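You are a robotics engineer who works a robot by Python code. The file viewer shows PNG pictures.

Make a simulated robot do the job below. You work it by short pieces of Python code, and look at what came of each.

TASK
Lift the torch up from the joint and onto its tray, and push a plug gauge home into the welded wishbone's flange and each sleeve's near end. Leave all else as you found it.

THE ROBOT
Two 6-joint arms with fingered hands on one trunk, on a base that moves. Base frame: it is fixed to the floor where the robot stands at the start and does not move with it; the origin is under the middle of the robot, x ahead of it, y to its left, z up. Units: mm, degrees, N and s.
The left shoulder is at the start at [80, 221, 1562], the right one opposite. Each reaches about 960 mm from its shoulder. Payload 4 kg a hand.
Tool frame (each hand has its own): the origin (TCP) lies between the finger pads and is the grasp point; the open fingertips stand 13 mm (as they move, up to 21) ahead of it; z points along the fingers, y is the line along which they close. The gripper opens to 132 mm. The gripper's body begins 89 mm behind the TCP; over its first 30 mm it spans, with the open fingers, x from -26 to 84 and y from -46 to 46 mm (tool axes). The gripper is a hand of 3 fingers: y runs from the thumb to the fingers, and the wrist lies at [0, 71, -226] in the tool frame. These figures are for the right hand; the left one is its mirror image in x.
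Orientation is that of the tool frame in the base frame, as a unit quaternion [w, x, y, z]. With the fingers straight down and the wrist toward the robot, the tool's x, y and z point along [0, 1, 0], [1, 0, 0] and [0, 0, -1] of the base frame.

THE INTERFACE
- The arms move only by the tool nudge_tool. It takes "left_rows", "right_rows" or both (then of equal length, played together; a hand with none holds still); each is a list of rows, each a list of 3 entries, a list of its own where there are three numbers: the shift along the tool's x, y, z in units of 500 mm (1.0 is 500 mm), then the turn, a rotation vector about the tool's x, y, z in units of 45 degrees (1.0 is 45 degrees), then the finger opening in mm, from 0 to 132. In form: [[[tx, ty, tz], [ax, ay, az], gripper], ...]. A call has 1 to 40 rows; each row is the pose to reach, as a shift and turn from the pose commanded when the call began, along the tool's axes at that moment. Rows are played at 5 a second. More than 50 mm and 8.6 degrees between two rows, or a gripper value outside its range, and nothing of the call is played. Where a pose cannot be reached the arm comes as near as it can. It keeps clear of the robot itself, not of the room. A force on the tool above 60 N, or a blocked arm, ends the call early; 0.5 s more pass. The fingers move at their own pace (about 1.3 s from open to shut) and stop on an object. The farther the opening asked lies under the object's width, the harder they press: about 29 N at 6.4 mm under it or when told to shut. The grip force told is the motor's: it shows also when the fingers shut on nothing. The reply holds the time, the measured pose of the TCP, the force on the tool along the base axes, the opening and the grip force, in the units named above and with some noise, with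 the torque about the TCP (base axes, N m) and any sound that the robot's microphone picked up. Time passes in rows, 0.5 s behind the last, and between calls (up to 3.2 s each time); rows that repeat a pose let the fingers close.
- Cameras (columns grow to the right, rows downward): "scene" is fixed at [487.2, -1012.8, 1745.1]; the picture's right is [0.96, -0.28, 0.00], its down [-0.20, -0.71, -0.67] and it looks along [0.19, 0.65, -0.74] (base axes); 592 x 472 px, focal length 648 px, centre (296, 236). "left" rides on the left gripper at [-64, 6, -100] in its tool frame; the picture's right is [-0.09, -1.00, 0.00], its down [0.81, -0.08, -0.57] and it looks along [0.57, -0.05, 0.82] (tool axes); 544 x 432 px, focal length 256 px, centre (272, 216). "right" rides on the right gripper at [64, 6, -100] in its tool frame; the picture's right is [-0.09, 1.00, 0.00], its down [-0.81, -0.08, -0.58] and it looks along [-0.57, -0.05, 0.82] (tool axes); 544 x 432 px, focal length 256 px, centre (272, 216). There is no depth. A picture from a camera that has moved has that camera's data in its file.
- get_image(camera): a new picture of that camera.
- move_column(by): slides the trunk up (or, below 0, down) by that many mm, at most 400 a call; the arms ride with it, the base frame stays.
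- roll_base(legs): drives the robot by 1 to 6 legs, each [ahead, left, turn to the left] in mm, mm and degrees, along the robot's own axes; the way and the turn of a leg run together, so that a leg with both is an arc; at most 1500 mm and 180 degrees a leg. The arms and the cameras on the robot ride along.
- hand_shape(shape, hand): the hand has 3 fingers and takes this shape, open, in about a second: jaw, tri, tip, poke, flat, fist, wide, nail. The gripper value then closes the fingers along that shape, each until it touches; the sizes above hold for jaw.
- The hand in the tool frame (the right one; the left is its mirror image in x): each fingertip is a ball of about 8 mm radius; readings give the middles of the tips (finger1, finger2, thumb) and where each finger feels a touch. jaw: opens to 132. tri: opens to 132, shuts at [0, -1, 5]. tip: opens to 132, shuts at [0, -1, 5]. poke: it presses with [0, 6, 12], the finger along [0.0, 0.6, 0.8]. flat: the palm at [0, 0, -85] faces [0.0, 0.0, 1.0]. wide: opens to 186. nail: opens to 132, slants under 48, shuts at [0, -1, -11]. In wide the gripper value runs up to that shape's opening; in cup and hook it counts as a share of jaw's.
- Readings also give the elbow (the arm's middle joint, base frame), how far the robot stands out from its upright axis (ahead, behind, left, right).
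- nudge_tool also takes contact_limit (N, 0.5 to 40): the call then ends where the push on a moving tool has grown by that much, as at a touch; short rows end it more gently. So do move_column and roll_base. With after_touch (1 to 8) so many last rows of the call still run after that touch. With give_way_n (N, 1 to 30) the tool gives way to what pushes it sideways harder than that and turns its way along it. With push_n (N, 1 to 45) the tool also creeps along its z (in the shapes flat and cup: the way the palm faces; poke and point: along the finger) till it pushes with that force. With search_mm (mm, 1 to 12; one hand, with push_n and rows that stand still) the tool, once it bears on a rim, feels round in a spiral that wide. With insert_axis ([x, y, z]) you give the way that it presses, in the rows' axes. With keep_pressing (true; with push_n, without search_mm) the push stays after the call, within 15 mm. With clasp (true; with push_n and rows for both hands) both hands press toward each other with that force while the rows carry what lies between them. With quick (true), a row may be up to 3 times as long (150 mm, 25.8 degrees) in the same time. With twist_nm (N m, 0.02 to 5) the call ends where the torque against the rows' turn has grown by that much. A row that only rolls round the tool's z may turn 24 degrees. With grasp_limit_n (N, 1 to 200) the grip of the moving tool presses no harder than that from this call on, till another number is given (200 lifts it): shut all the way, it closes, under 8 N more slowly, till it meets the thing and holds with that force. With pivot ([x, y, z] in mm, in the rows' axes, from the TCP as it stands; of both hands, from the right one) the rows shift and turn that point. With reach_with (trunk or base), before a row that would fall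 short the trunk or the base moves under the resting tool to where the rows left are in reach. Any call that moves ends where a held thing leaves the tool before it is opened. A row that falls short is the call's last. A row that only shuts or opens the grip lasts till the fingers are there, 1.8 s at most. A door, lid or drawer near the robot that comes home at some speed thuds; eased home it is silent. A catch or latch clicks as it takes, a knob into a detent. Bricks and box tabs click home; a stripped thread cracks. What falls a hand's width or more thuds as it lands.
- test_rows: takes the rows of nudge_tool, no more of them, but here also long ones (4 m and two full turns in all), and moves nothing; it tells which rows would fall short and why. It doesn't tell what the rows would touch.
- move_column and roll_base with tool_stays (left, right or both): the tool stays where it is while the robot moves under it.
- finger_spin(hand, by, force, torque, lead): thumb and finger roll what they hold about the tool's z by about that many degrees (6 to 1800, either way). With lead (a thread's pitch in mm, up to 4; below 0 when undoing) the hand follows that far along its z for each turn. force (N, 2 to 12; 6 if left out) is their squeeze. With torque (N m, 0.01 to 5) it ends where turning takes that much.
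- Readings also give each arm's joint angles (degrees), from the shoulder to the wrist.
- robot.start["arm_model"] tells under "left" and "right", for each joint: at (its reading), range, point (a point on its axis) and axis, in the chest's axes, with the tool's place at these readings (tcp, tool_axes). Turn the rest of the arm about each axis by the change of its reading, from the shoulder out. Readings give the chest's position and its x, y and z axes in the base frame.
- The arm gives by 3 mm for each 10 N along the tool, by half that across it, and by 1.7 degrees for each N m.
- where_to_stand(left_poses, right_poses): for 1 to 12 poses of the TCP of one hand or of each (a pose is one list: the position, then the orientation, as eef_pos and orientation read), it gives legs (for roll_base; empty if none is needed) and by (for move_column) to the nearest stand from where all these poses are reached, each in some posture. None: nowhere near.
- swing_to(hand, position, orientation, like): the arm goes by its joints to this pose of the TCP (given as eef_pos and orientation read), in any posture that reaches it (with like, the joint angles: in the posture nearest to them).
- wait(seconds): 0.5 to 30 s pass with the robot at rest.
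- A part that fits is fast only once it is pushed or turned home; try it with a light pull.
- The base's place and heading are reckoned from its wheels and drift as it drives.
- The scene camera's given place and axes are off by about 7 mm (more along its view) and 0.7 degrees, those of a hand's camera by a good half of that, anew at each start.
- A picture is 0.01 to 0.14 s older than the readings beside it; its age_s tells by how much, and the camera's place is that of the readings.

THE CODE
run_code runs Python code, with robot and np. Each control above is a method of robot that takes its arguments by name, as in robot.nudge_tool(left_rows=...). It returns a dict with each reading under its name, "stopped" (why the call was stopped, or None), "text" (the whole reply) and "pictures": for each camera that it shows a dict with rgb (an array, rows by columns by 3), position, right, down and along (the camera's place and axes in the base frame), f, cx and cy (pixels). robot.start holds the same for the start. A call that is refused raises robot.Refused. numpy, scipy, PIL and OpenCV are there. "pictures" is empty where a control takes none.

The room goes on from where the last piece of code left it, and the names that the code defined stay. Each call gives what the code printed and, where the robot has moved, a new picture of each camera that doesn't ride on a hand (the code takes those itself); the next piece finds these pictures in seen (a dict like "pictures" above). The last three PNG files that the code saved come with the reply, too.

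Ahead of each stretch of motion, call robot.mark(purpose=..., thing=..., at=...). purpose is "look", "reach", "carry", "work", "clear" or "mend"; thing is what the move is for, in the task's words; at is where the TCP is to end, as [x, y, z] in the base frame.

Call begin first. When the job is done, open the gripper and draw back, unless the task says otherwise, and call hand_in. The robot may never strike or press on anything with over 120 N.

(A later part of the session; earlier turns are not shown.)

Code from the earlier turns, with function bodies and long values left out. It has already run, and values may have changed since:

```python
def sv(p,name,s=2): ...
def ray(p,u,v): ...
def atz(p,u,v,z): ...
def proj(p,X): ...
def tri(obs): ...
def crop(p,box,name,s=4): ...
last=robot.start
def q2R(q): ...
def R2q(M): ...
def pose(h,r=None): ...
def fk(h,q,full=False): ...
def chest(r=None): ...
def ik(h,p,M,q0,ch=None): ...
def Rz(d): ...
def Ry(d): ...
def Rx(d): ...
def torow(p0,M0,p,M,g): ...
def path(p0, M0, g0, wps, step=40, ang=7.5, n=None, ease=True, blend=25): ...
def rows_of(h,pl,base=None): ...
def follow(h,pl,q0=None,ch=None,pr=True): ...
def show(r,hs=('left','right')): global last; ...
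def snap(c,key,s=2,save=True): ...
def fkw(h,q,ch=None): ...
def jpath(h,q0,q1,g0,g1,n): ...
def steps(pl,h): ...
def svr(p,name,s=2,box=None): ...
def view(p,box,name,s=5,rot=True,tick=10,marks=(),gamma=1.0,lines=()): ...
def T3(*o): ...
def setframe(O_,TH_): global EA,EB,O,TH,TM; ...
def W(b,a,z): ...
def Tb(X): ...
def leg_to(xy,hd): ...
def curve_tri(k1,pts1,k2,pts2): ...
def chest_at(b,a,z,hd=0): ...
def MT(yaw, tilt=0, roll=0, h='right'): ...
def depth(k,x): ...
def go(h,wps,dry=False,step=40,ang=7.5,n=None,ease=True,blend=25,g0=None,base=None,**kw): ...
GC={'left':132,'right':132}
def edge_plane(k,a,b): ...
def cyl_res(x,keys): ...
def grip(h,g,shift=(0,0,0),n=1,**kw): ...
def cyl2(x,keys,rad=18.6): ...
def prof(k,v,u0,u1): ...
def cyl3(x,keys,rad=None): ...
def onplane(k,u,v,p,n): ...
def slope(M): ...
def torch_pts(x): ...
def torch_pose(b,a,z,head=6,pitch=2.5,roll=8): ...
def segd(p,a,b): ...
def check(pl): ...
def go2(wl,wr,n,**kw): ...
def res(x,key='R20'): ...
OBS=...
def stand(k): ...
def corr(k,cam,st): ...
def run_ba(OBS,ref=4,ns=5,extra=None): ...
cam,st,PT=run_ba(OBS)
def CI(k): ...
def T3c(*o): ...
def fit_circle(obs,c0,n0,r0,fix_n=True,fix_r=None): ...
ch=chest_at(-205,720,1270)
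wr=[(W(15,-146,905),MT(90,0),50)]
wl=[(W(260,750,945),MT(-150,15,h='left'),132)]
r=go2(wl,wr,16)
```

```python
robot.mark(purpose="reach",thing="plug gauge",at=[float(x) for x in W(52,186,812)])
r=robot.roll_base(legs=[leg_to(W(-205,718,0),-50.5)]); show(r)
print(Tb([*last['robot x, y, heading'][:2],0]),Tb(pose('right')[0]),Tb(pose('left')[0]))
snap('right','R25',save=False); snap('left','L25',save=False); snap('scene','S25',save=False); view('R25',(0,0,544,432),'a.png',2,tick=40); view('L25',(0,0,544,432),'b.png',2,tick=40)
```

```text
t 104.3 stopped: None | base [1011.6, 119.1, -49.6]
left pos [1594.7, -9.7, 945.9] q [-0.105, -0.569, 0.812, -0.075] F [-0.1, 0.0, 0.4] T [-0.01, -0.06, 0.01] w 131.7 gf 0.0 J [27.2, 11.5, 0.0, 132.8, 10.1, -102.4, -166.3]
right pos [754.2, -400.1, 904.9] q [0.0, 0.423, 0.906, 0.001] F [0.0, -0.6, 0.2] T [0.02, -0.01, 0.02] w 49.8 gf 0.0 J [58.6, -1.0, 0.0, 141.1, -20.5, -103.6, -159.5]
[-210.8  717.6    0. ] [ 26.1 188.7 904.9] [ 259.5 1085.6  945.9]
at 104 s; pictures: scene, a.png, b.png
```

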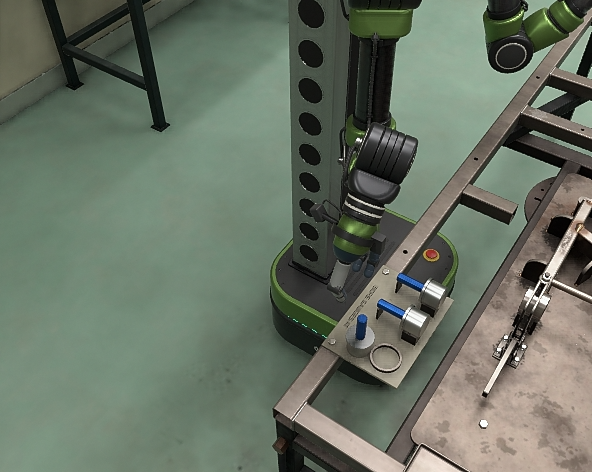

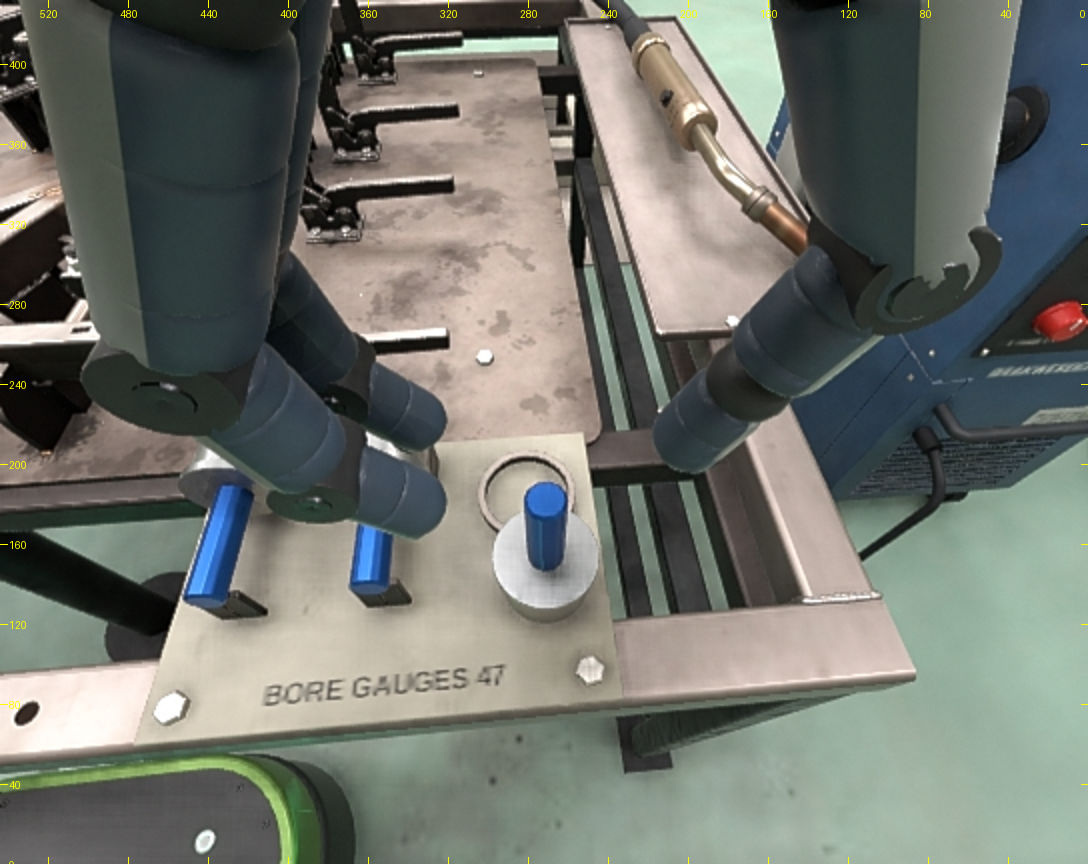

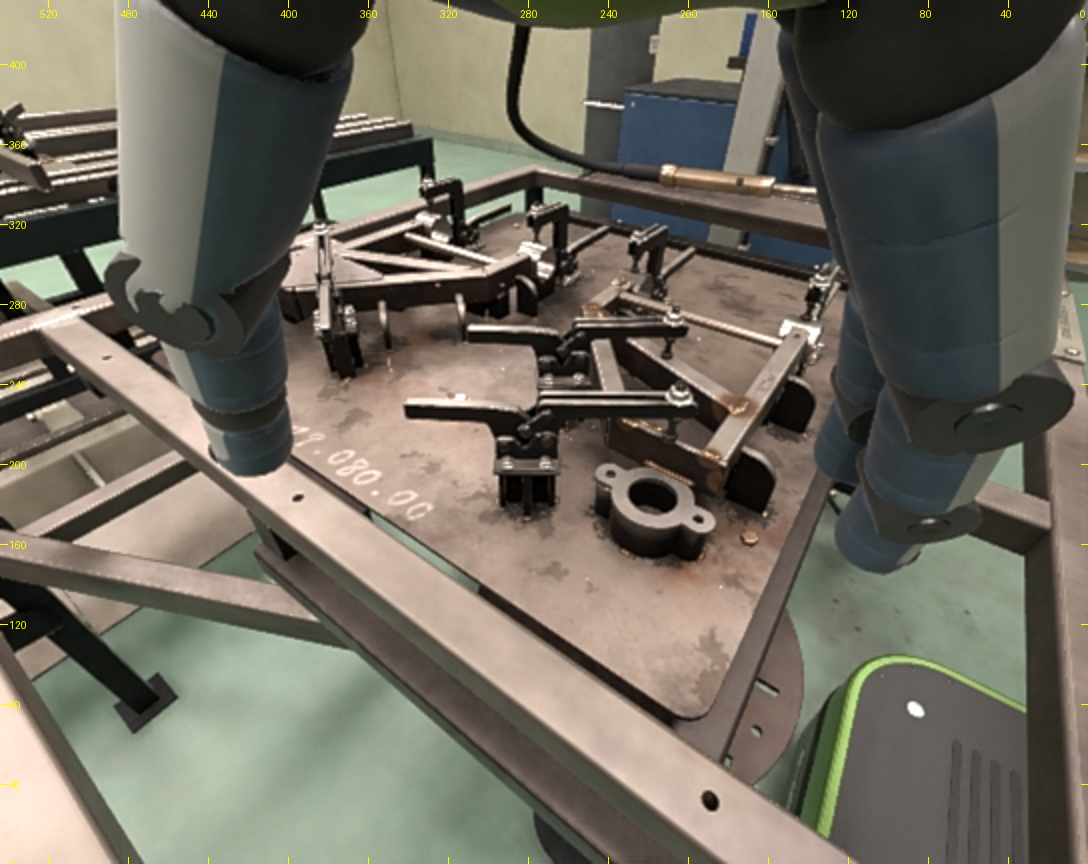

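```python
view('R25',(230,70,480,220),'a.png',5); view('L25',(160,140,270,250),'b.png',9); view('L24',(320,0,420,80),'c.png',9)
```

```text
at 104 s; pictures: a.png, b.png, c.png
```

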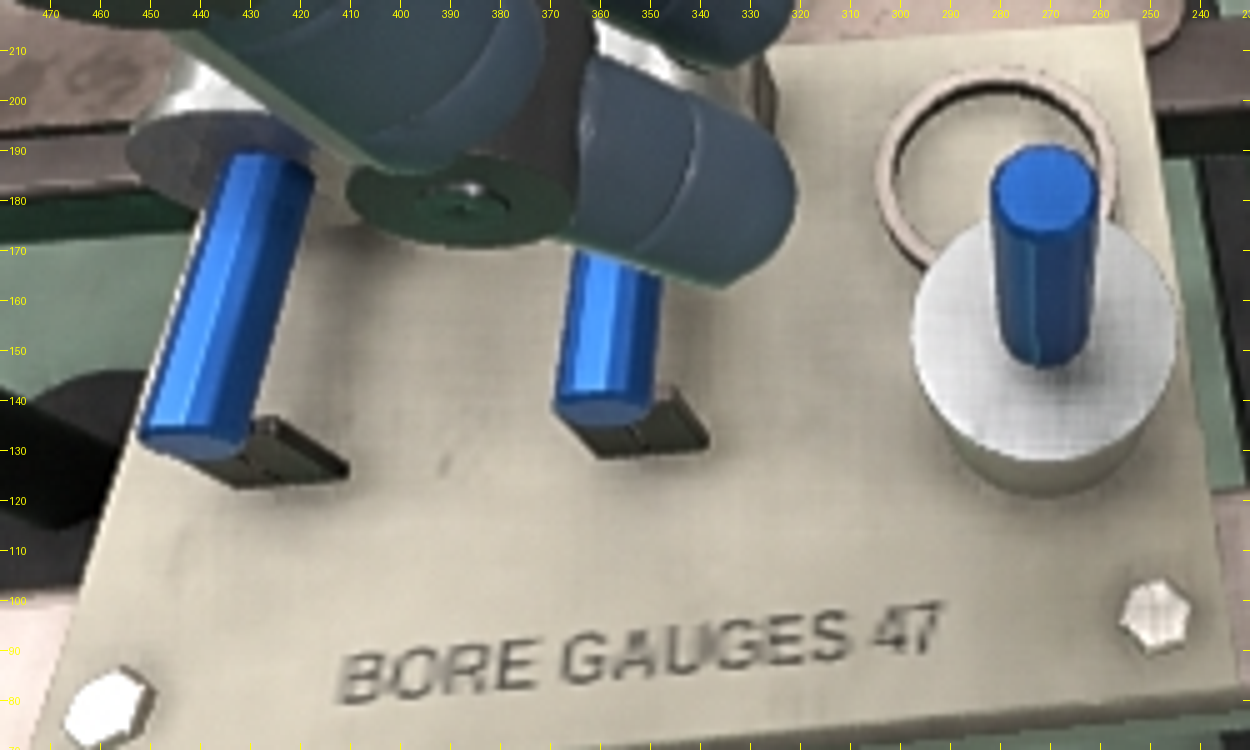

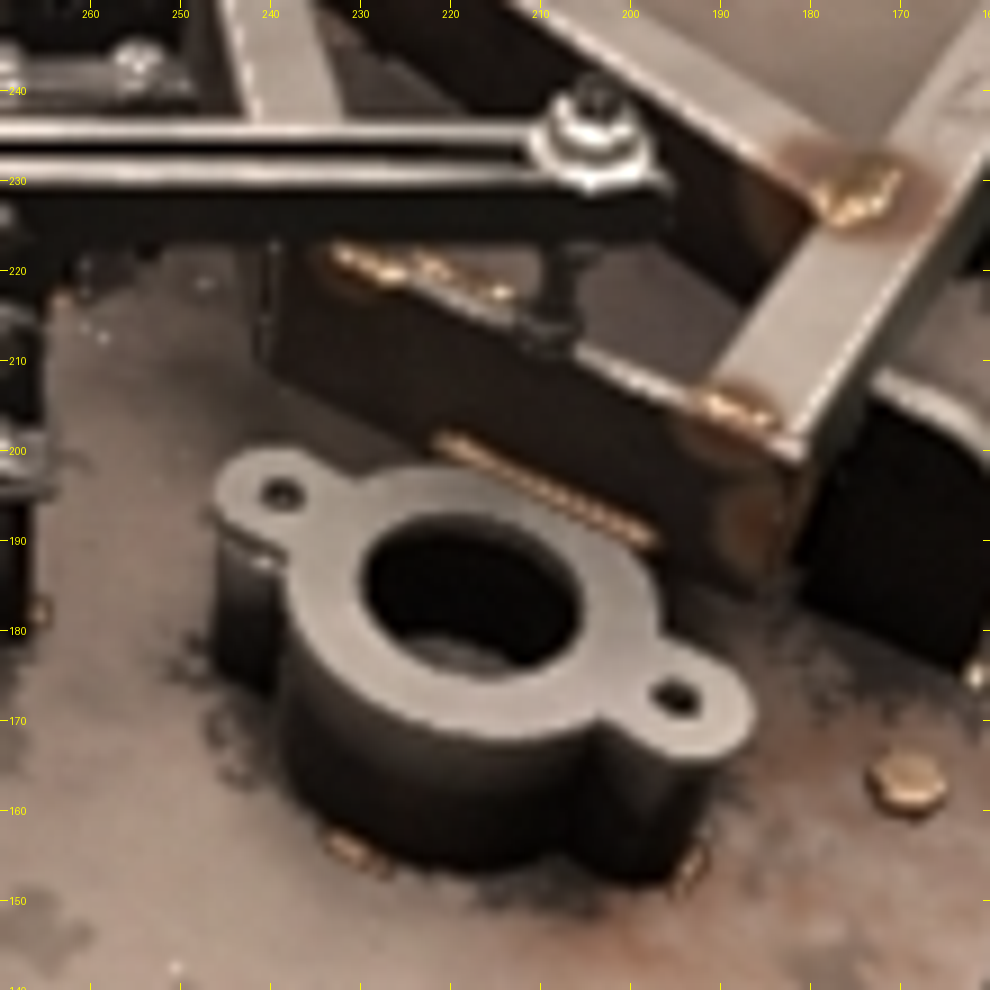

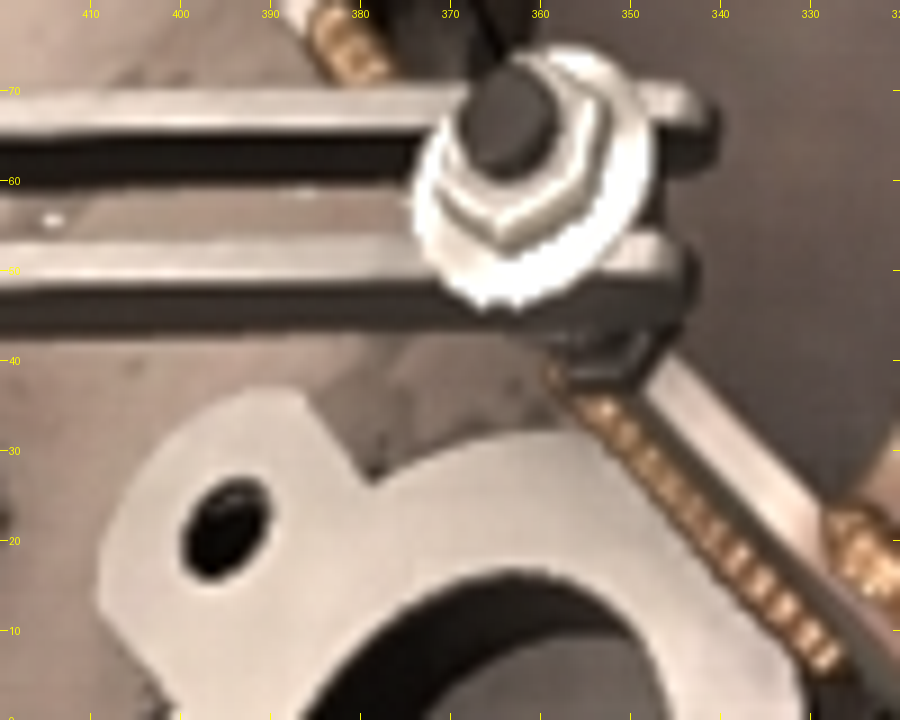

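```python
def stand(k):
    n=int(k[1:]); return 0 if n<=1 else 1 if n==2 else 2 if n<=16 else 3 if n==17 else 4 if n<=24 else 5
add=dict(bolt1=[('R25',249,96.7)],bolt2=[('R25',459,78)],hole=[('R25',531,75.5)],pbolt=[('R25',301.7,253.5)],trayNL=[('R25',216,264.5)],
 Vtop=[('S0',362.2,318.5),('R1',188,153.5),('R25',271.2,182.3)],ear=[('L25',238.7,195.2),('L24',395,21.3)],ear2=[('L25',195,172.5),('L15',41,106.5)],
 cl1scr=[('L25',203.7,239),('L24',364,66.7)],cl2scr=[('L25',206,277),('L24',316,183)],rhole=[('L25',395,183.5)],hexb=[('L24',451.5,140.7)],
 slotN=[('L24',204.5,184),('L25',145,264)],slotF=[('L24',315,236)],clN=[('L24',186,229.5)],clF=[('L24',306,274.5)])
for k,v in add.items(): OBS.setdefault(k,[]).extend(v)
OBS['slotF']=[o for o in OBS['slotF'] if o[0]!='L17']
def report():
    print({k:np.round(v,2).tolist() for k,v in cam.items()}); print(st)
    for n in OBS: print(n,Tb(PT[n]),[ (k,*np.round(proj(CI(k),PT[n])-[u,v],1).tolist()) for k,u,v in OBS[n] if np.abs(proj(CI(k),PT[n])-[u,v]).max()>1.2])
cam,st,PT=run_ba(OBS,ref=5,ns=6); report()
FLo={'L17':[(365.5,3),(360,17),(338,28.7),(323,22),(319.3,6)],'R4':[(216,1),(207,10),(195,12.8),(182,9.5),(171,1)],'L24':[(386,1),(377,11),(362,16.7),(350,12),(345.8,2)],'L25':[(230,185),(226,191.5),(218,193),(209,189),(205.3,182),(209,176),(217,175),(226,178)]}
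print('flange',fit_circle(FLo,[310,835,691],[0,0,1],23.5))
print('Vcollar',fit_circle({'R25':[(297.7,154),(292,138),(271,128),(251,137.5),(245,154),(250,170),(292,170)],'R1':[(201,134),(176.7,133),(189,126)]},[52,186,770],[0,0,1],26))
print('Vtop',fit_circle({'R25':[(282,182),(271,191),(260.3,182),(271,173.5)]},Tb(PT['Vtop']),[0,0,1],8,fix_r=8))
```

```text
{'L': [-0.39, -0.02, -0.01, 0.05, 1.6, -4.95], 'R': [0.13, -0.13, 0.13, 3.92, -1.87, -2.62], 'S': [-0.42, -0.07, 0.35, -2.71, -11.65, 6.08]}
[[ 9.5 13.4  0.2]
 [-3.2  0.4  0.6]
 [-6.4  1.6  0.5]
 [-0.3  3.  -0. ]
 [ 2.2  2.4  0. ]
 [-0.  -0.  -0. ]]
bolt1 [  4.5 173.2 730.8] []
bolt2 [  5.5 373.1 731.7] []
pbolt [297.9 226.8 647. ] []
hole [ 11.  448.5 721.8] []
corner [ -8.6   7.8 718.2] []
trayNL [228.4  89.2 732.5] [('R25', -2.1, -0.0)]
clampend [277.7 252.1 697.8] [('R2', 0.7, 1.3), ('L20', -1.2, -0.7)]
clN [278.  487.8 795.6] [('R1', -0.1, 1.5)]
clF [525.6 483.  790.8] [('L17', -0.0, 1.4), ('R2', -1.4, 1.9), ('L24', -0.6, -1.3)]
cl1scr [319.8 799.3 787.3] [('L2', 0.0, 1.6)]
cl2scr [383.8 669.8 787.2] [('L24', 0.5, 3.2)]
ear [355.4 837.  690.5] []
rhole [ 530.4 1043.3  723. ] []
hexb [594.5 792.6 649.2] [('R11', -1.6, -0.0)]
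spat [614.2 791.6 645.1] []
dotR [583.3 957.9 760.4] []
dot2 [568.9 898.4 708.6] []
rhole2 [ 532.1 1249.2  723.8] []
slotF [519.9 528.9 727.2] []
slotN [276.2 529.1 729. ] []
rodF [506.3 547.  725.8] []
rodN [289.9 546.9 721.8] [('L17', -1.4, 0.2), ('S0', 1.5, 0.5)]
slF [504.6 483.3 698.4] [('R2', 1.3, -0.8)]
Vtop [ 51.7 191.  824.2] []
ear2 [264.9 845.2 696.4] []
flange (array([310.7, 838.2, 689.7,  23. ,   0. ,   0. ,   0. ]), np.float64(1.02))
Vcollar (array([ 49.7, 191.2, 773.5,  25.1,   0. ,   0. ,   0. ]), np.float64(0.47))
Vtop (array([ 50. , 191.3, 827.7,   8. ,   0. ,   0. ,   0. ]), np.float64(0.54))
at 104 s; pictures: none, as the robot has not moved
```

```python
r=robot.hand_shape(shape='tri',hand='right'); show(r,('right',)); GC['right']=132; print(last['right_fingertips'])
Mv=MT(90,0)
r=go('right',[(W(51,191.2,858),Mv,36)],n=6); print(last['right_fingertips'])
snap('right','R26',save=False); view('R26',(0,0,544,432),'a.png',2,tick=40)
```

```text
t 105.2 stopped: None | base [1011.8, 119.3, -49.6]
right pos [755.8, -398.7, 905.4] q [0.0, 0.423, 0.906, 0.0] F [0.3, -0.2, -0.4] T [-0.02, -0.02, -0.02] w 131.1 gf 0.0 J [58.5, -1.0, 0.0, 141.1, -20.5, -103.7, -159.5]
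[[12.8, 72.7, 6.1], [-12.4, 72.7, 4.7], [0.1, -74.2, 4.1]]
t 107.1 stopped: None | base [1011.8, 119.3, -49.6]
right pos [773.1, -419.4, 858.3] q [-0.002, 0.427, 0.904, 0.001] F [-0.7, -1.2, 0.3] T [0.04, 0.02, -0.01] w 39.9 gf 0.1 J [54.0, -4.3, 0.0, 134.5, -23.0, -95.9, -152.5]
  >> right joints allow a turn about the tool's z of: [40.0, -20.0]
  table pos [ 53.  191.  858.3]  aim [ 51.  191.2 858. ]
[[11.5, 28.0, 5.1], [-12.1, 27.3, 5.3], [0.3, -27.4, 3.5]]
at 107 s; pictures: scene, a.png
```

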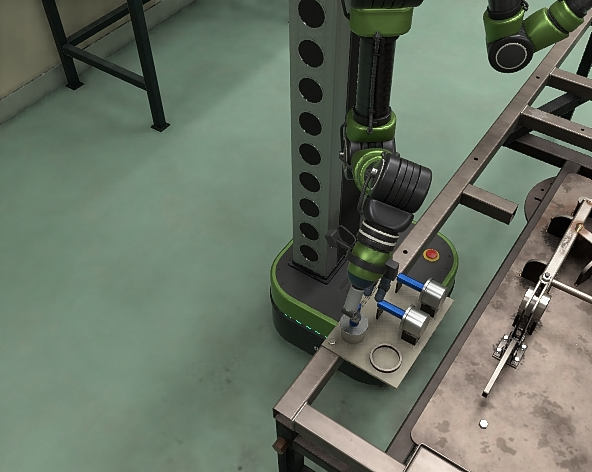

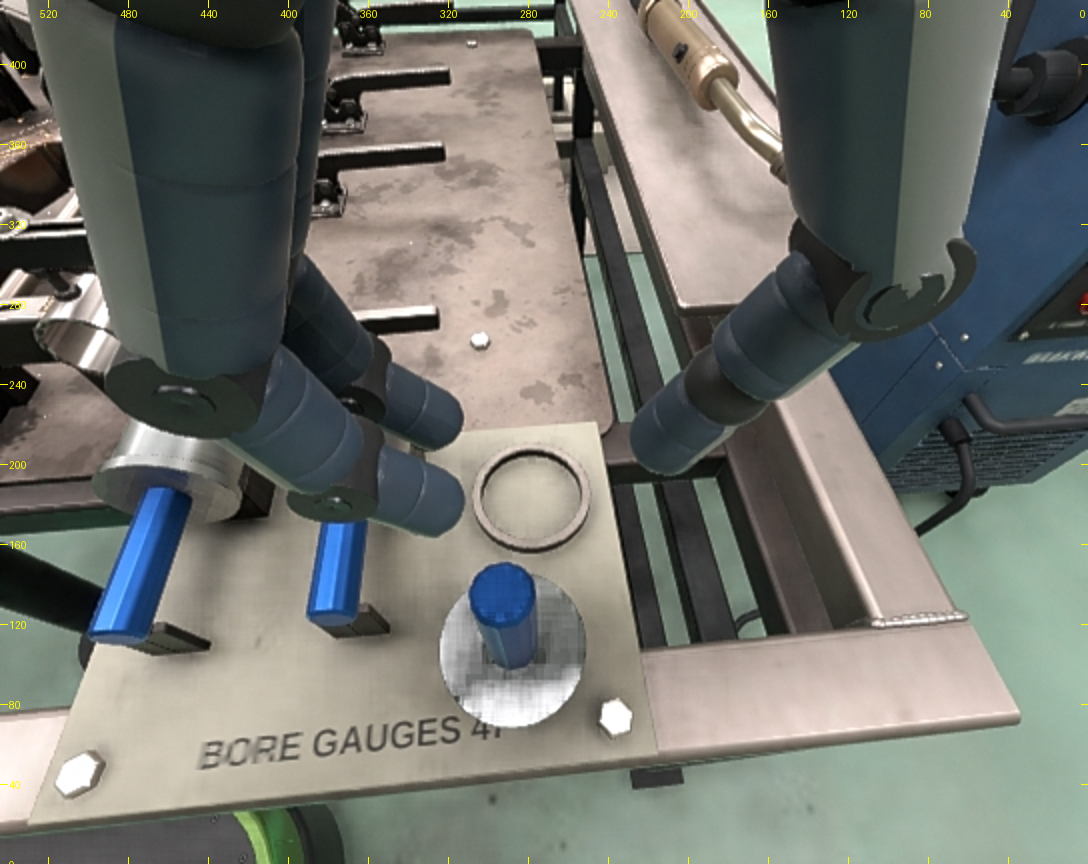

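```python
snap('scene','S26',save=False)
view(CI('R26'),(200,40,420,240),'a.png',5,marks=[PT['Vtop'],PT['bolt1'],W(49.7,191.2,773.5)])
view(CI('S26'),(320,270,440,390),'b.png',7,rot=False,marks=[PT['Vtop'],PT['bolt1']]); view(CI('S25'),(320,270,440,390),'c.png',7,rot=False,marks=[PT['Vtop'],PT['bolt1']])
print(r['text'])
```

```text
t: 107.1
left_eef_pos: [1597.9, -8.1, 945.8]
left_orientation: [-0.105, -0.569, 0.812, -0.076]
left_force: [0.9, -0.2, 0.2]
left_ft_torque: [-0.03, 0.02, 0.02]
left_width: 131.7
left_grip_force: 0.1
left_shape: jaw
left_fingertips: [[-11.5, 73.6, 5.9], [12.6, 73.6, 5.2], [-0.4, -74.9, 4.0]]
left_joint angles: [27.2, 11.5, 0.0, 132.7, 10.1, -102.4, -166.3]
left_elbow: [1338.5, 156.6, 908.8]
right_eef_pos: [773.1, -419.4, 858.3]
right_orientation: [-0.002, 0.427, 0.904, 0.001]
right_force: [-0.7, -1.2, 0.3]
right_ft_torque: [0.04, 0.02, -0.01]
right_width: 39.9
right_grip_force: 0.1
right_shape: tri
right_fingertips: [[11.5, 28.0, 5.1], [-12.1, 27.3, 5.3], [0.3, -27.4, 3.5]]
right_joint angles: [54.0, -4.3, 0.0, 134.5, -23.0, -95.9, -152.5]
right_elbow: [893.2, -96.6, 892.8]
right joints allow a turn about the tool's z of: [40.0, -20.0]
trunk travel left (down, up): [-521.0, 319.0]
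robot x, y, heading: [1011.8, 119.3, -49.6]
stands out: [558.0, 290.0, 466.0, 599.0]
chest position: [1013.6, 117.2, 1268.8]
chest axes: [[0.6496, -0.7603, -0.0015], [0.7603, 0.6496, 0.0001], [0.0009, -0.0012, 1.0]]
at 107 s; pictures: a.png, b.png, c.png
```

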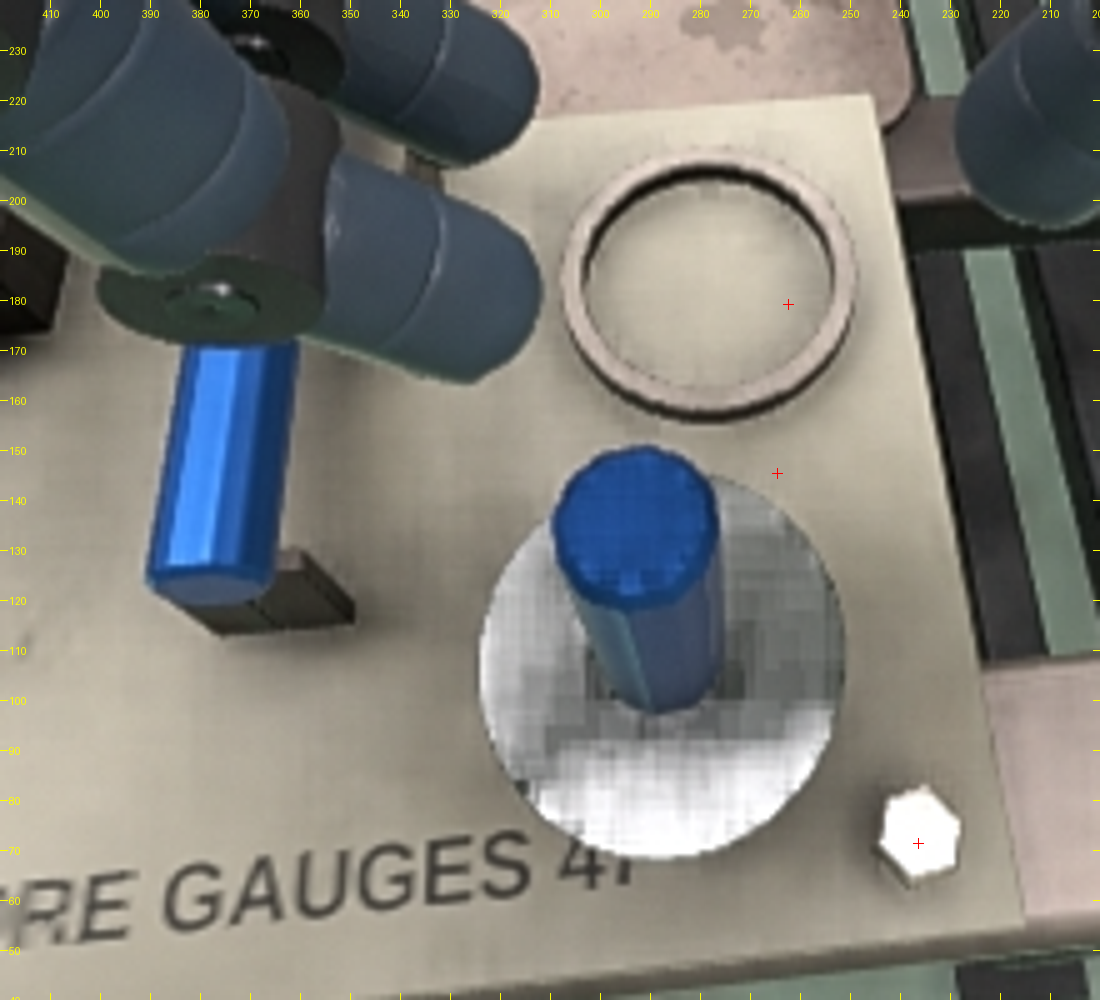

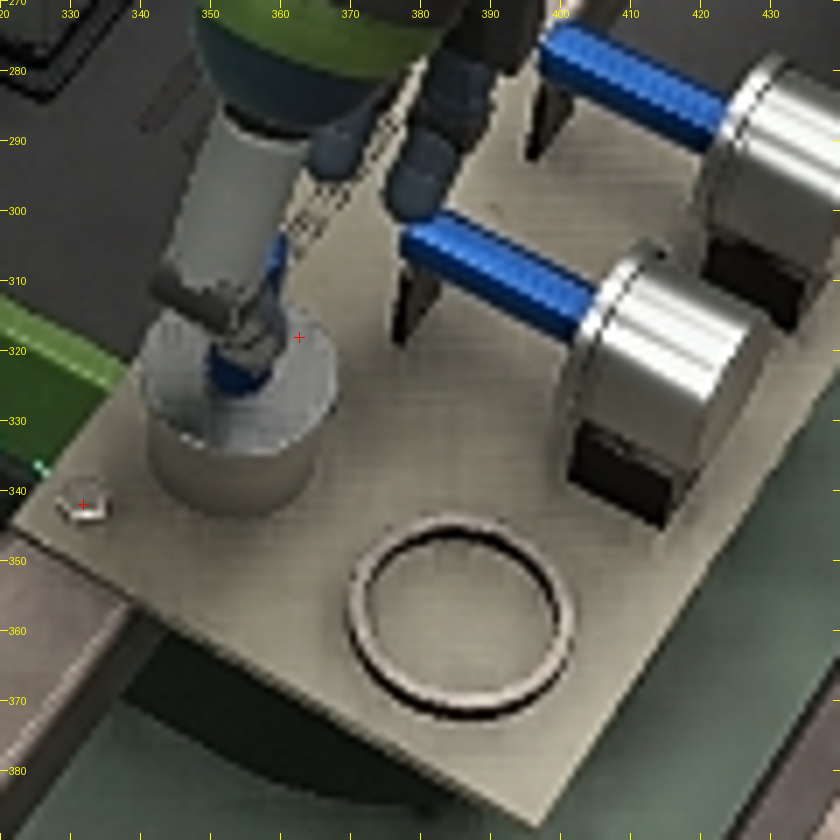

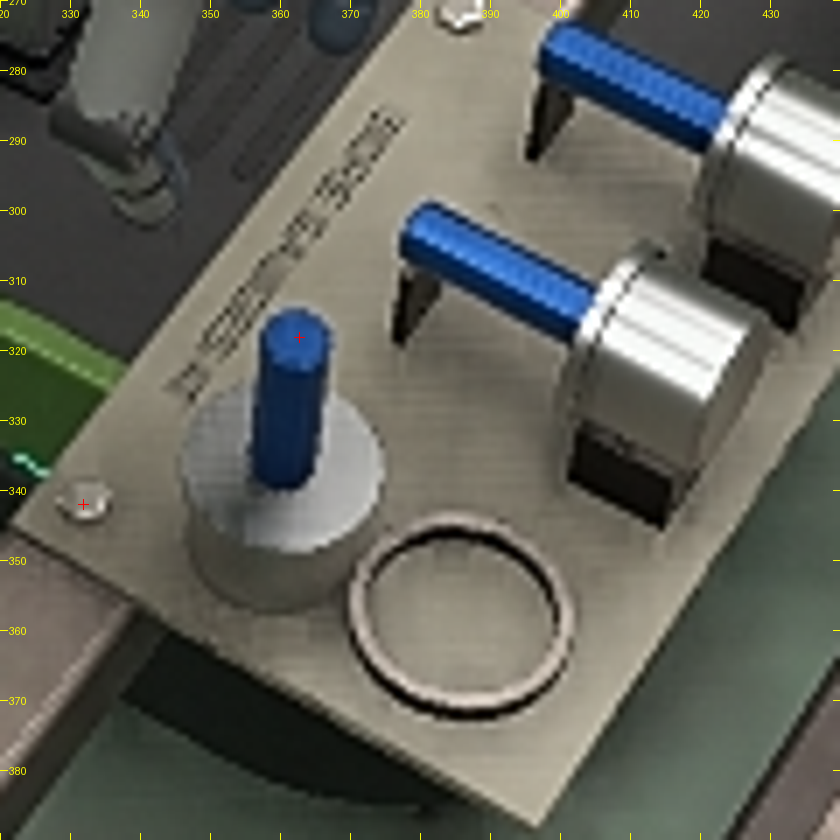

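```python
OBS['bolt1'].append(('R26',236,73.7)); OBS['bolt2'].append(('R26',505.5,45)); OBS['pbolt'].append(('R26',304,261.7))
OBS['Vcol2']=[('R26',287.7,107),('S26',354.2,323.5)]
cam,st,PT=run_ba(OBS,ref=5,ns=6); print(cam,Tb(PT['Vcol2']),Tb(PT['Vtop']))
VC={'R26':[(324.3,108),(316,83.5),(287,68.5),(260,82),(251,108),(259,133),(318,129)],'S26':[(340,323.5),(368.3,324),(354,334.5),(344,331.5),(364.5,331)]}
print(fit_circle(VC,[30,205,771],[0,0,1],26))
print(Tb(atz(CI('R26'),293,135,824.5)),Tb(atz(CI('R26'),287.7,107,771)))
# hand-camera vs fingertips
p0,M0=pose('right'); print([proj(CI('R26'),p0+M0@np.array(t)) for t in last['right_fingertips']])
```

```text
{'L': array([-0.4, -0. , -0. , -0.1,  1.4, -5. ]), 'R': array([ 0.1, -0.2,  0.2,  4. , -2.2, -2.9]), 'S': array([-0.4, -0. ,  0.3, -4. , -9.4,  6. ])} [ 27.  210.1 762.6] [ 52.  190.8 823.1]
(array([ 28.3, 209.3, 767.5,  25.7,   0. ,   0. ,   0. ]), np.float64(0.92))
[ 27.6 209.8 824.5] [ 25.2 209.7 771. ]
[array([319.1, 183.4]), array([317.1, 224.5]), array([204.7, 214.8])]
at 107 s; pictures: none, as the robot has not moved
```

```python
P26,M26=pose('right')
def extra(cm):
    ci=corr('R26',cm,np.zeros((6,3)))
    d=np.array([proj(ci,P26+M26@np.array(t))-v for t,v in [((12,27.6,5.2),(329.5,181)),((-12,27.6,5.2),(328,223)),((0,-27.6,3.7),(212.6,211.5))]])
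    m=(d[0]+d[1])/4+d[2]/2
    return list(m/[.4,.8])
cam,st,PT=run_ba(OBS,ref=5,ns=6,extra=extra); report(); print(extra(cam))
print('V',fit_circle(VC,[30,205,771],[0,0,1],26)); print(Tb(atz(CI('R26'),293,135,824.5)))
print('flange',fit_circle(FLo,[310,835,691],[0,0,1],23.5))
```

```text
{'L': [-0.42, 0.06, -0.05, -0.57, 1.76, -5.86], 'R': [0.02, 0.13, 0.1, -1.17, -1.49, -2.04], 'S': [-0.43, 0.01, 0.1, -6.57, -7.94, 3.66]}
[[ 4.8 13.4  0.2]
 [-3.7  1.1  0.5]
 [-5.1  3.6  0.3]
 [-1.8  1.6  0. ]
 [ 0.5 -0.1  0.1]
 [ 0.  -0.  -0. ]]
bolt1 [  6.3 168.6 730. ] []
bolt2 [  6.5 370.2 729.6] []
pbolt [299.5 223.8 647.5] []
hole [ 11.3 445.8 720.7] []
corner [ -6.8   3.2 717.4] []
trayNL [229.9  85.6 732.3] [('R25', -2.2, 0.1)]
clampend [279.  248.8 698. ] [('R2', 0.5, 1.4)]
clN [278.5 484.7 795.9] [('R1', -0.2, 1.5)]
clF [526.7 480.7 790.9] [('L17', -0.1, 1.3), ('R2', -1.1, 1.9), ('L24', -0.7, -1.7)]
cl1scr [320.7 796.3 785.7] [('L2', -0.7, 1.6)]
cl2scr [385.  666.6 786.2] [('L24', 0.5, 2.9)]
ear [356.5 834.6 688.5] []
rhole [ 533.1 1042.8  721.5] [('R9', -0.3, -1.4)]
hexb [598.1 790.7 647.2] [('R11', -1.8, -0.2)]
spat [617.2 790.2 644.7] []
dotR [587.4 956.7 760.2] [('R3', -0.0, 1.7), ('R4', 0.5, 1.3)]
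dot2 [572.4 896.9 707.7] []
rhole2 [ 533.5 1250.6  723.7] []
slotF [521.  526.4 727.1] []
slotN [277.1 525.1 728.3] []
rodF [507.5 544.4 725.4] []
rodN [290.2 543.7 721.9] [('L17', -1.5, 0.4), ('S0', 1.3, 0.6)]
slF [505.5 480.9 698.6] [('R2', 1.4, -0.9)]
Vtop [ 52.6 186.7 823.6] []
ear2 [264.9 843.6 695.1] []
Vcol2 [ 27.8 205.7 763.3] []
[np.float64(-0.6401458530056914), np.float64(0.7851984676764268)]
V (array([ 29.1, 205. , 768.1,  25.6,   0. ,   0. ,   0. ]), np.float64(0.82))
[ 28.3 205.2 824.5]
flange (array([311.5, 835.6, 687.6,  23.2,   0. ,   0. ,   0. ]), np.float64(1.0))
at 107 s; pictures: none, as the robot has not moved
```

```python
Gv=W(28.8,204,808)
robot.mark(purpose="reach",thing="plug gauge",at=[float(x) for x in Gv])
r=go('right',[(Gv+[0,0,38],Mv,36),(Gv,Mv,36)],step=16,blend=10)
snap('right','R27',save=False); p0,M0=pose('right')
view(CI('R27'),(160,100,400,320),'a.png',4,marks=[W(29,205,823),p0+M0@[0,0,-15],W(29,205,768)])
```

```text
t 108.9 stopped: None | base [1011.8, 119.3, -49.6]
right pos [766.6, -390.5, 807.6] q [0.004, 0.426, 0.904, -0.003] F [-0.5, -0.2, -0.2] T [0.01, 0.02, 0.03] w 35.2 gf 0.0 J [57.0, -12.8, 0.0, 132.8, -20.8, -85.2, -150.6]
  >> right joints allow a turn about the tool's z of: [50.0, -20.0]
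  table pos [ 26.6 204.4 807.6]  aim [ 28.8 204.  808. ]
at 109 s; pictures: scene, a.png
```

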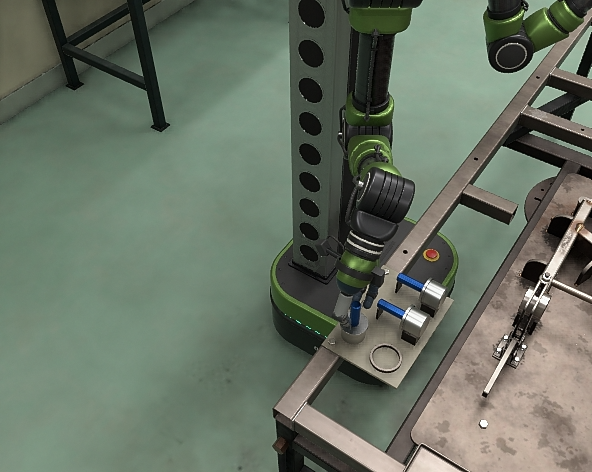

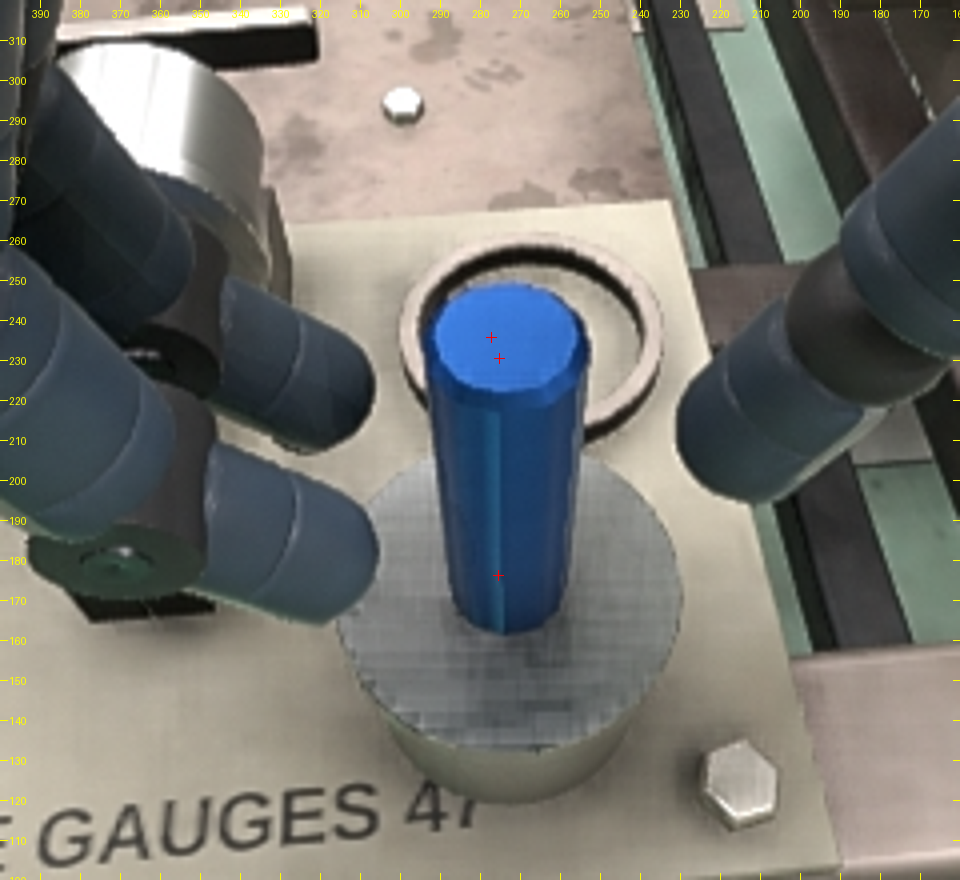

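```python
sh=[-2/500,-2.5/500,0]
r=robot.nudge_tool(right_rows=[[sh,[0,0,0],26],[sh,[0,0,0],0]],grasp_limit_n=18); GC['right']=0; show(r,('right',)); print(last['right_fingertips'])
snap('right','R28',save=False); view(CI('R28'),(160,100,400,320),'a.png',4)
```

```text
t 111.0 stopped: None | base [1011.8, 119.3, -49.6]
right pos [766.4, -393.5, 805.9] q [0.005, 0.426, 0.904, -0.002] F [1.1, 0.2, -0.8] T [0.01, -0.03, -0.02] w 9.4 gf 15.1 J [56.9, -12.3, 0.0, 132.4, -20.9, -85.4, -150.6]
  >> right_touch: [[7.6, 11.0, 5.6], [-6.2, 8.6, 4.2], [0.2, -4.8, 2.9]]
  >> right joints allow a turn about the tool's z of: [50.0, -20.0]
[[11.9, 13.6, 5.2], [-11.6, 10.9, 3.9], [-0.4, -11.4, 3.0]]
at 111 s; pictures: scene, a.png
```

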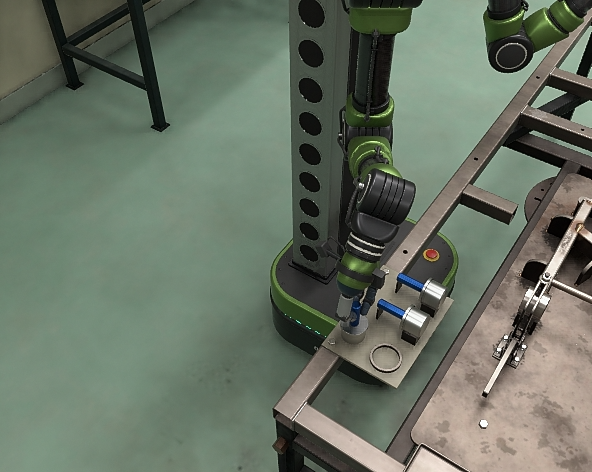

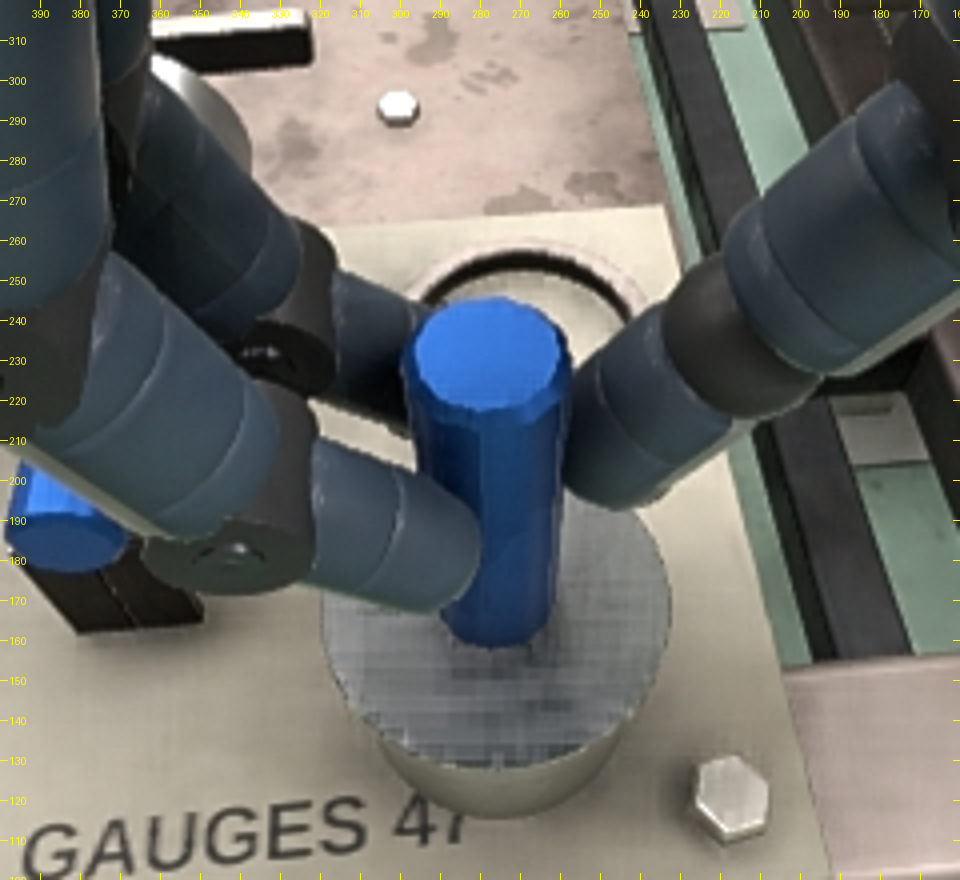

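```python
p0,M0=pose('right'); Tb0=Tb(p0)
robot.mark(purpose="carry",thing="plug gauge",at=[float(x) for x in W(311.5,835.6,740)])
r=go('right',[(p0+[0,0,40],M0,0),(W(50,215,900),MT(92,0),0)],step=15); print(last['right_fingertips'])
snap('right','R29',save=False); view(CI('R29'),(160,100,400,320),'a.png',4)
```

```text
t 113.2 stopped: None | base [1011.8, 119.3, -49.6]
right pos [790.0, -402.6, 901.2] q [-0.003, 0.409, 0.912, -0.001] F [1.0, 0.1, -5.0] T [0.0, 0.0, 0.01] w 9.3 gf 17.8 J [51.4, -2.3, 0.0, 141.7, -24.1, -104.2, -156.0]
  >> right_touch: [[6.9, 10.5, 5.4], [-6.3, 8.2, 4.0], [1.5, -3.8, 2.3]]
  >> right joints allow a turn about the tool's z of: [20.0, -20.0]
  table pos [ 50.8 214.7 901.2]  aim [ 50. 215. 900.]
[[11.9, 13.6, 5.2], [-11.6, 10.9, 3.9], [-0.4, -11.4, 3.0]]
at 113 s; pictures: scene, a.png
```

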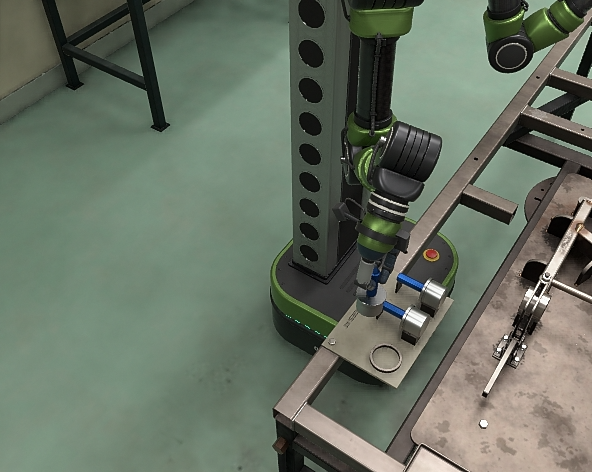

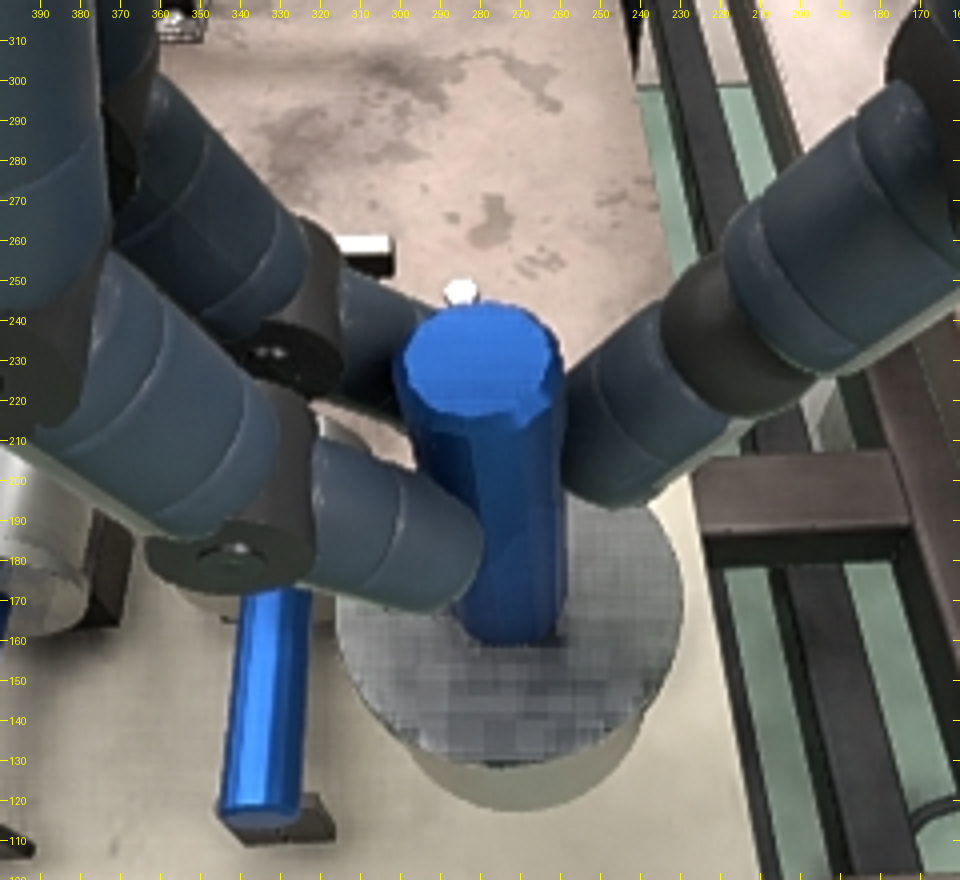

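```python
wp=[(W(165,430,900),MT(122,0),0),(W(245,690,895),MT(178,0),0),(W(298,848,850),MT(207,0),0)]
pl=path(*pose('right'),0,wp,step=30,ang=5.5,blend=50); q=np.array(last['right_joint angles']); c,C=chest()
for p,M,g in pl:
    q,e=ik('right',p,M,q); J=fk('right',q,True)[2]; print(Tb(p),q,round(e,1),Tb(c+C@J[3]),Tb(c+C@J[5]))
print(robot.test_rows(right_rows=rows_of('right',pl))['text'])
```

```text
[ 57.7 227.7 901.1] [  48.7   -3.     0.   142.2  -24.6 -104.4 -155.5] 0.0 [-116.1  485.5  892.2] [  53.7  299.1 1126.5]
[ 71.4 253.6 901. ] [  43.4   -4.7    0.   143.9  -25.6 -105.  -154.5] 0.0 [-123.1  494.2  891.8] [  62.9  324.5 1126.4]
[ 85.2 279.5 900.8] [  37.7   -6.     0.   145.3  -26.8 -105.6 -153.2] 0.0 [-129.8  500.1  891.7] [  72.1  349.6 1126.3]
[ 98.9 305.4 900.7] [  31.7   -7.     0.   146.2  -28.2 -106.3 -151.7] 0.0 [-135.2  503.1  891.8] [  81.4  374.4 1126.2]
[112.7 331.4 900.5] [  25.6   -7.5    0.   146.6  -29.7 -107.1 -150.1] 0.0 [-138.5  503.7  891.9] [  90.8  398.9 1126.1]
[126.4 357.3 900.4] [  19.4   -7.5    0.   146.6  -31.1 -107.9 -148.5] 0.0 [-139.1  502.6  891.9] [ 100.3  423.2 1126. ]
[140.2 383.2 900.3] [  13.3   -7.1    0.   146.2  -32.5 -108.8 -147. ] 0.0 [-136.6  500.9  891.8] [ 109.9  447.2 1125.9]
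[153.  409.  900.1] [   7.6   -6.3    0.   145.4  -33.7 -109.6 -145.7] 0.0 [-132.1  499.5  891.7] [ 118.7  470.8 1125.7]
[164.1 434.5 899.8] [   2.2   -5.6    0.   144.6  -34.4 -110.  -144.8] 0.0 [-127.   499.   891.7] [ 125.6  493.7 1125.4]
[173.8 459.8 899.4] [  -2.5   -4.9    0.   143.9  -34.  -109.7 -145.1] 0.0 [-122.7  499.4  891.8] [ 129.9  515.1 1125.1]
[181.9 484.8 898.9] [  -7.    -4.2    0.   143.   -33.5 -109.3 -145.6] 0.0 [-118.1  500.5  891.9] [ 133.   535.8 1124.6]
[189.5 509.8 898.5] [ -11.1   -3.3    0.   142.   -32.7 -108.7 -146.2] 0.0 [-112.4  502.5  892.1] [ 136.1  555.9 1124.1]
[197.2 534.7 898. ] [ -14.9   -2.2    0.   140.6  -31.8 -108.  -147. ] 0.0 [-105.5  505.6  892.5] [ 139.7  575.7 1123.7]
[204.9 559.7 897.5] [ -18.4   -0.8    0.   139.   -30.7 -107.1 -148. ] 0.0 [-97.7 509.9 893.2] [ 143.8  595.1 1123.2]
[212.6 584.7 897. ] [ -21.5    0.7    0.   137.2  -29.4 -106.1 -149.2] 0.0 [-89.2 515.4 894.2] [ 148.4  614.2 1122.7]
[220.3 609.7 896.5] [ -24.4    2.3    0.   135.2  -27.8 -104.9 -150.5] 0.0 [-80.3 521.9 895.5] [ 153.6  633.  1122.2]
[228.  634.6 896.1] [ -26.9    4.1    0.   132.9  -26.1 -103.5 -152.1] 0.0 [-71.2 529.4 897.4] [ 159.4  651.6 1121.7]
[235.7 659.7 895.1] [ -29.1    6.     0.   130.3  -24.2 -102.  -153.8] 0.0 [-62.1 537.6 899.7] [ 165.9  670.2 1120.8]
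[243.8 685.3 892.4] [ -31.2    7.8    0.   127.3  -22.1 -100.  -155.5] 0.0 [-53.5 546.2 902.3] [ 173.3  689.2 1118.1]
[252.3 711.3 887.8] [ -33.1    9.7    0.   123.9  -20.2  -97.7 -157. ] 0.0 [-45.3 555.3 905.4] [ 181.7  709.  1113.5]
[261.1 737.9 881.4] [ -34.8   11.6    0.   119.9  -18.2  -94.9 -158.6] 0.0 [-37.3 564.8 908.9] [ 190.9  729.5 1107. ]
[270.1 764.7 873.7] [ -36.3   13.6    0.   115.5  -16.1  -91.9 -160.4] 0.0 [-29.1 574.8 913.1] [ 200.9  750.3 1099.4]
[279.1 791.6 866.1] [ -37.7   15.7    0.   110.9  -13.9  -88.8 -162.4] 0.0 [-20.5 585.5 918.1] [ 211.4  771.3 1091.7]
[288.1 818.5 858.4] [ -38.9   18.1    0.   105.9  -11.6  -85.6 -164.8] 0.0 [-11.3 597.  924.1] [ 222.4  792.4 1084.1]
[294.8 838.6 852.7] [ -39.7   20.     0.   102.    -9.9  -83.1 -166.8] 0.0 [ -4.1 606.  929.3] [ 231.   808.4 1078.4]
[298. 848. 850.] [ -40.    20.9    0.   100.1   -9.   -82.  -167.8] 0.0 [ -0.7 610.4 932. ] [ 235.1  815.9 1075.7]
every row is in reach
right fingertips at the last pose, as now bent (base frame): [[1418.0, -198.0, 846.0], [1431.0, -177.0, 847.0], [1446.0, -197.0, 848.0]]
at 113 s; pictures: scene
```

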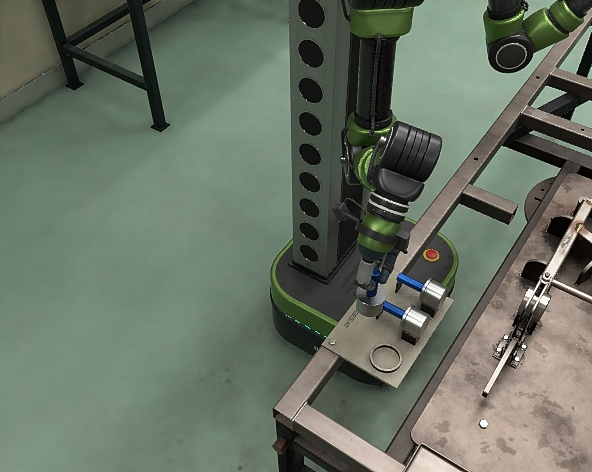

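```python
wp=[(W(178,430,900),MT(122,0),0),(W(245,690,895),MT(178,0),0),(W(294,856,872),MT(208,0),0)]
r=go('right',wp,step=32,ang=6,blend=50); print(last['right_fingertips'])
snap('right','R30',save=False); snap('left','L30',save=False); view(CI('R30'),(0,0,544,432),'a.png',2,tick=40); view(CI('L30'),(130,130,300,380),'b.png',4)
```

```text
t 118.7 stopped: None | base [1011.8, 119.3, -49.6]
right pos [1440.2, -183.0, 871.9] q [0.001, -0.554, 0.832, -0.001] F [0.2, -0.5, -5.5] T [0.02, 0.0, -0.02] w 9.4 gf 17.9 J [-41.2, 22.3, 0.0, 102.2, -9.3, -85.3, -168.1]
  >> right_touch: [[8.3, 10.3, 5.2], [-7.0, 7.9, 3.5], [-0.4, -4.9, 2.8]]
  >> right joints allow a turn about the tool's z of: [70.0, 0.0]
  table pos [294.9 856.1 871.9]  aim [294. 856. 872.]
[[11.9, 13.6, 5.2], [-12.3, 9.5, 3.6], [0.1, -10.2, 2.9]]
at 119 s; pictures: scene, a.png, b.png
```

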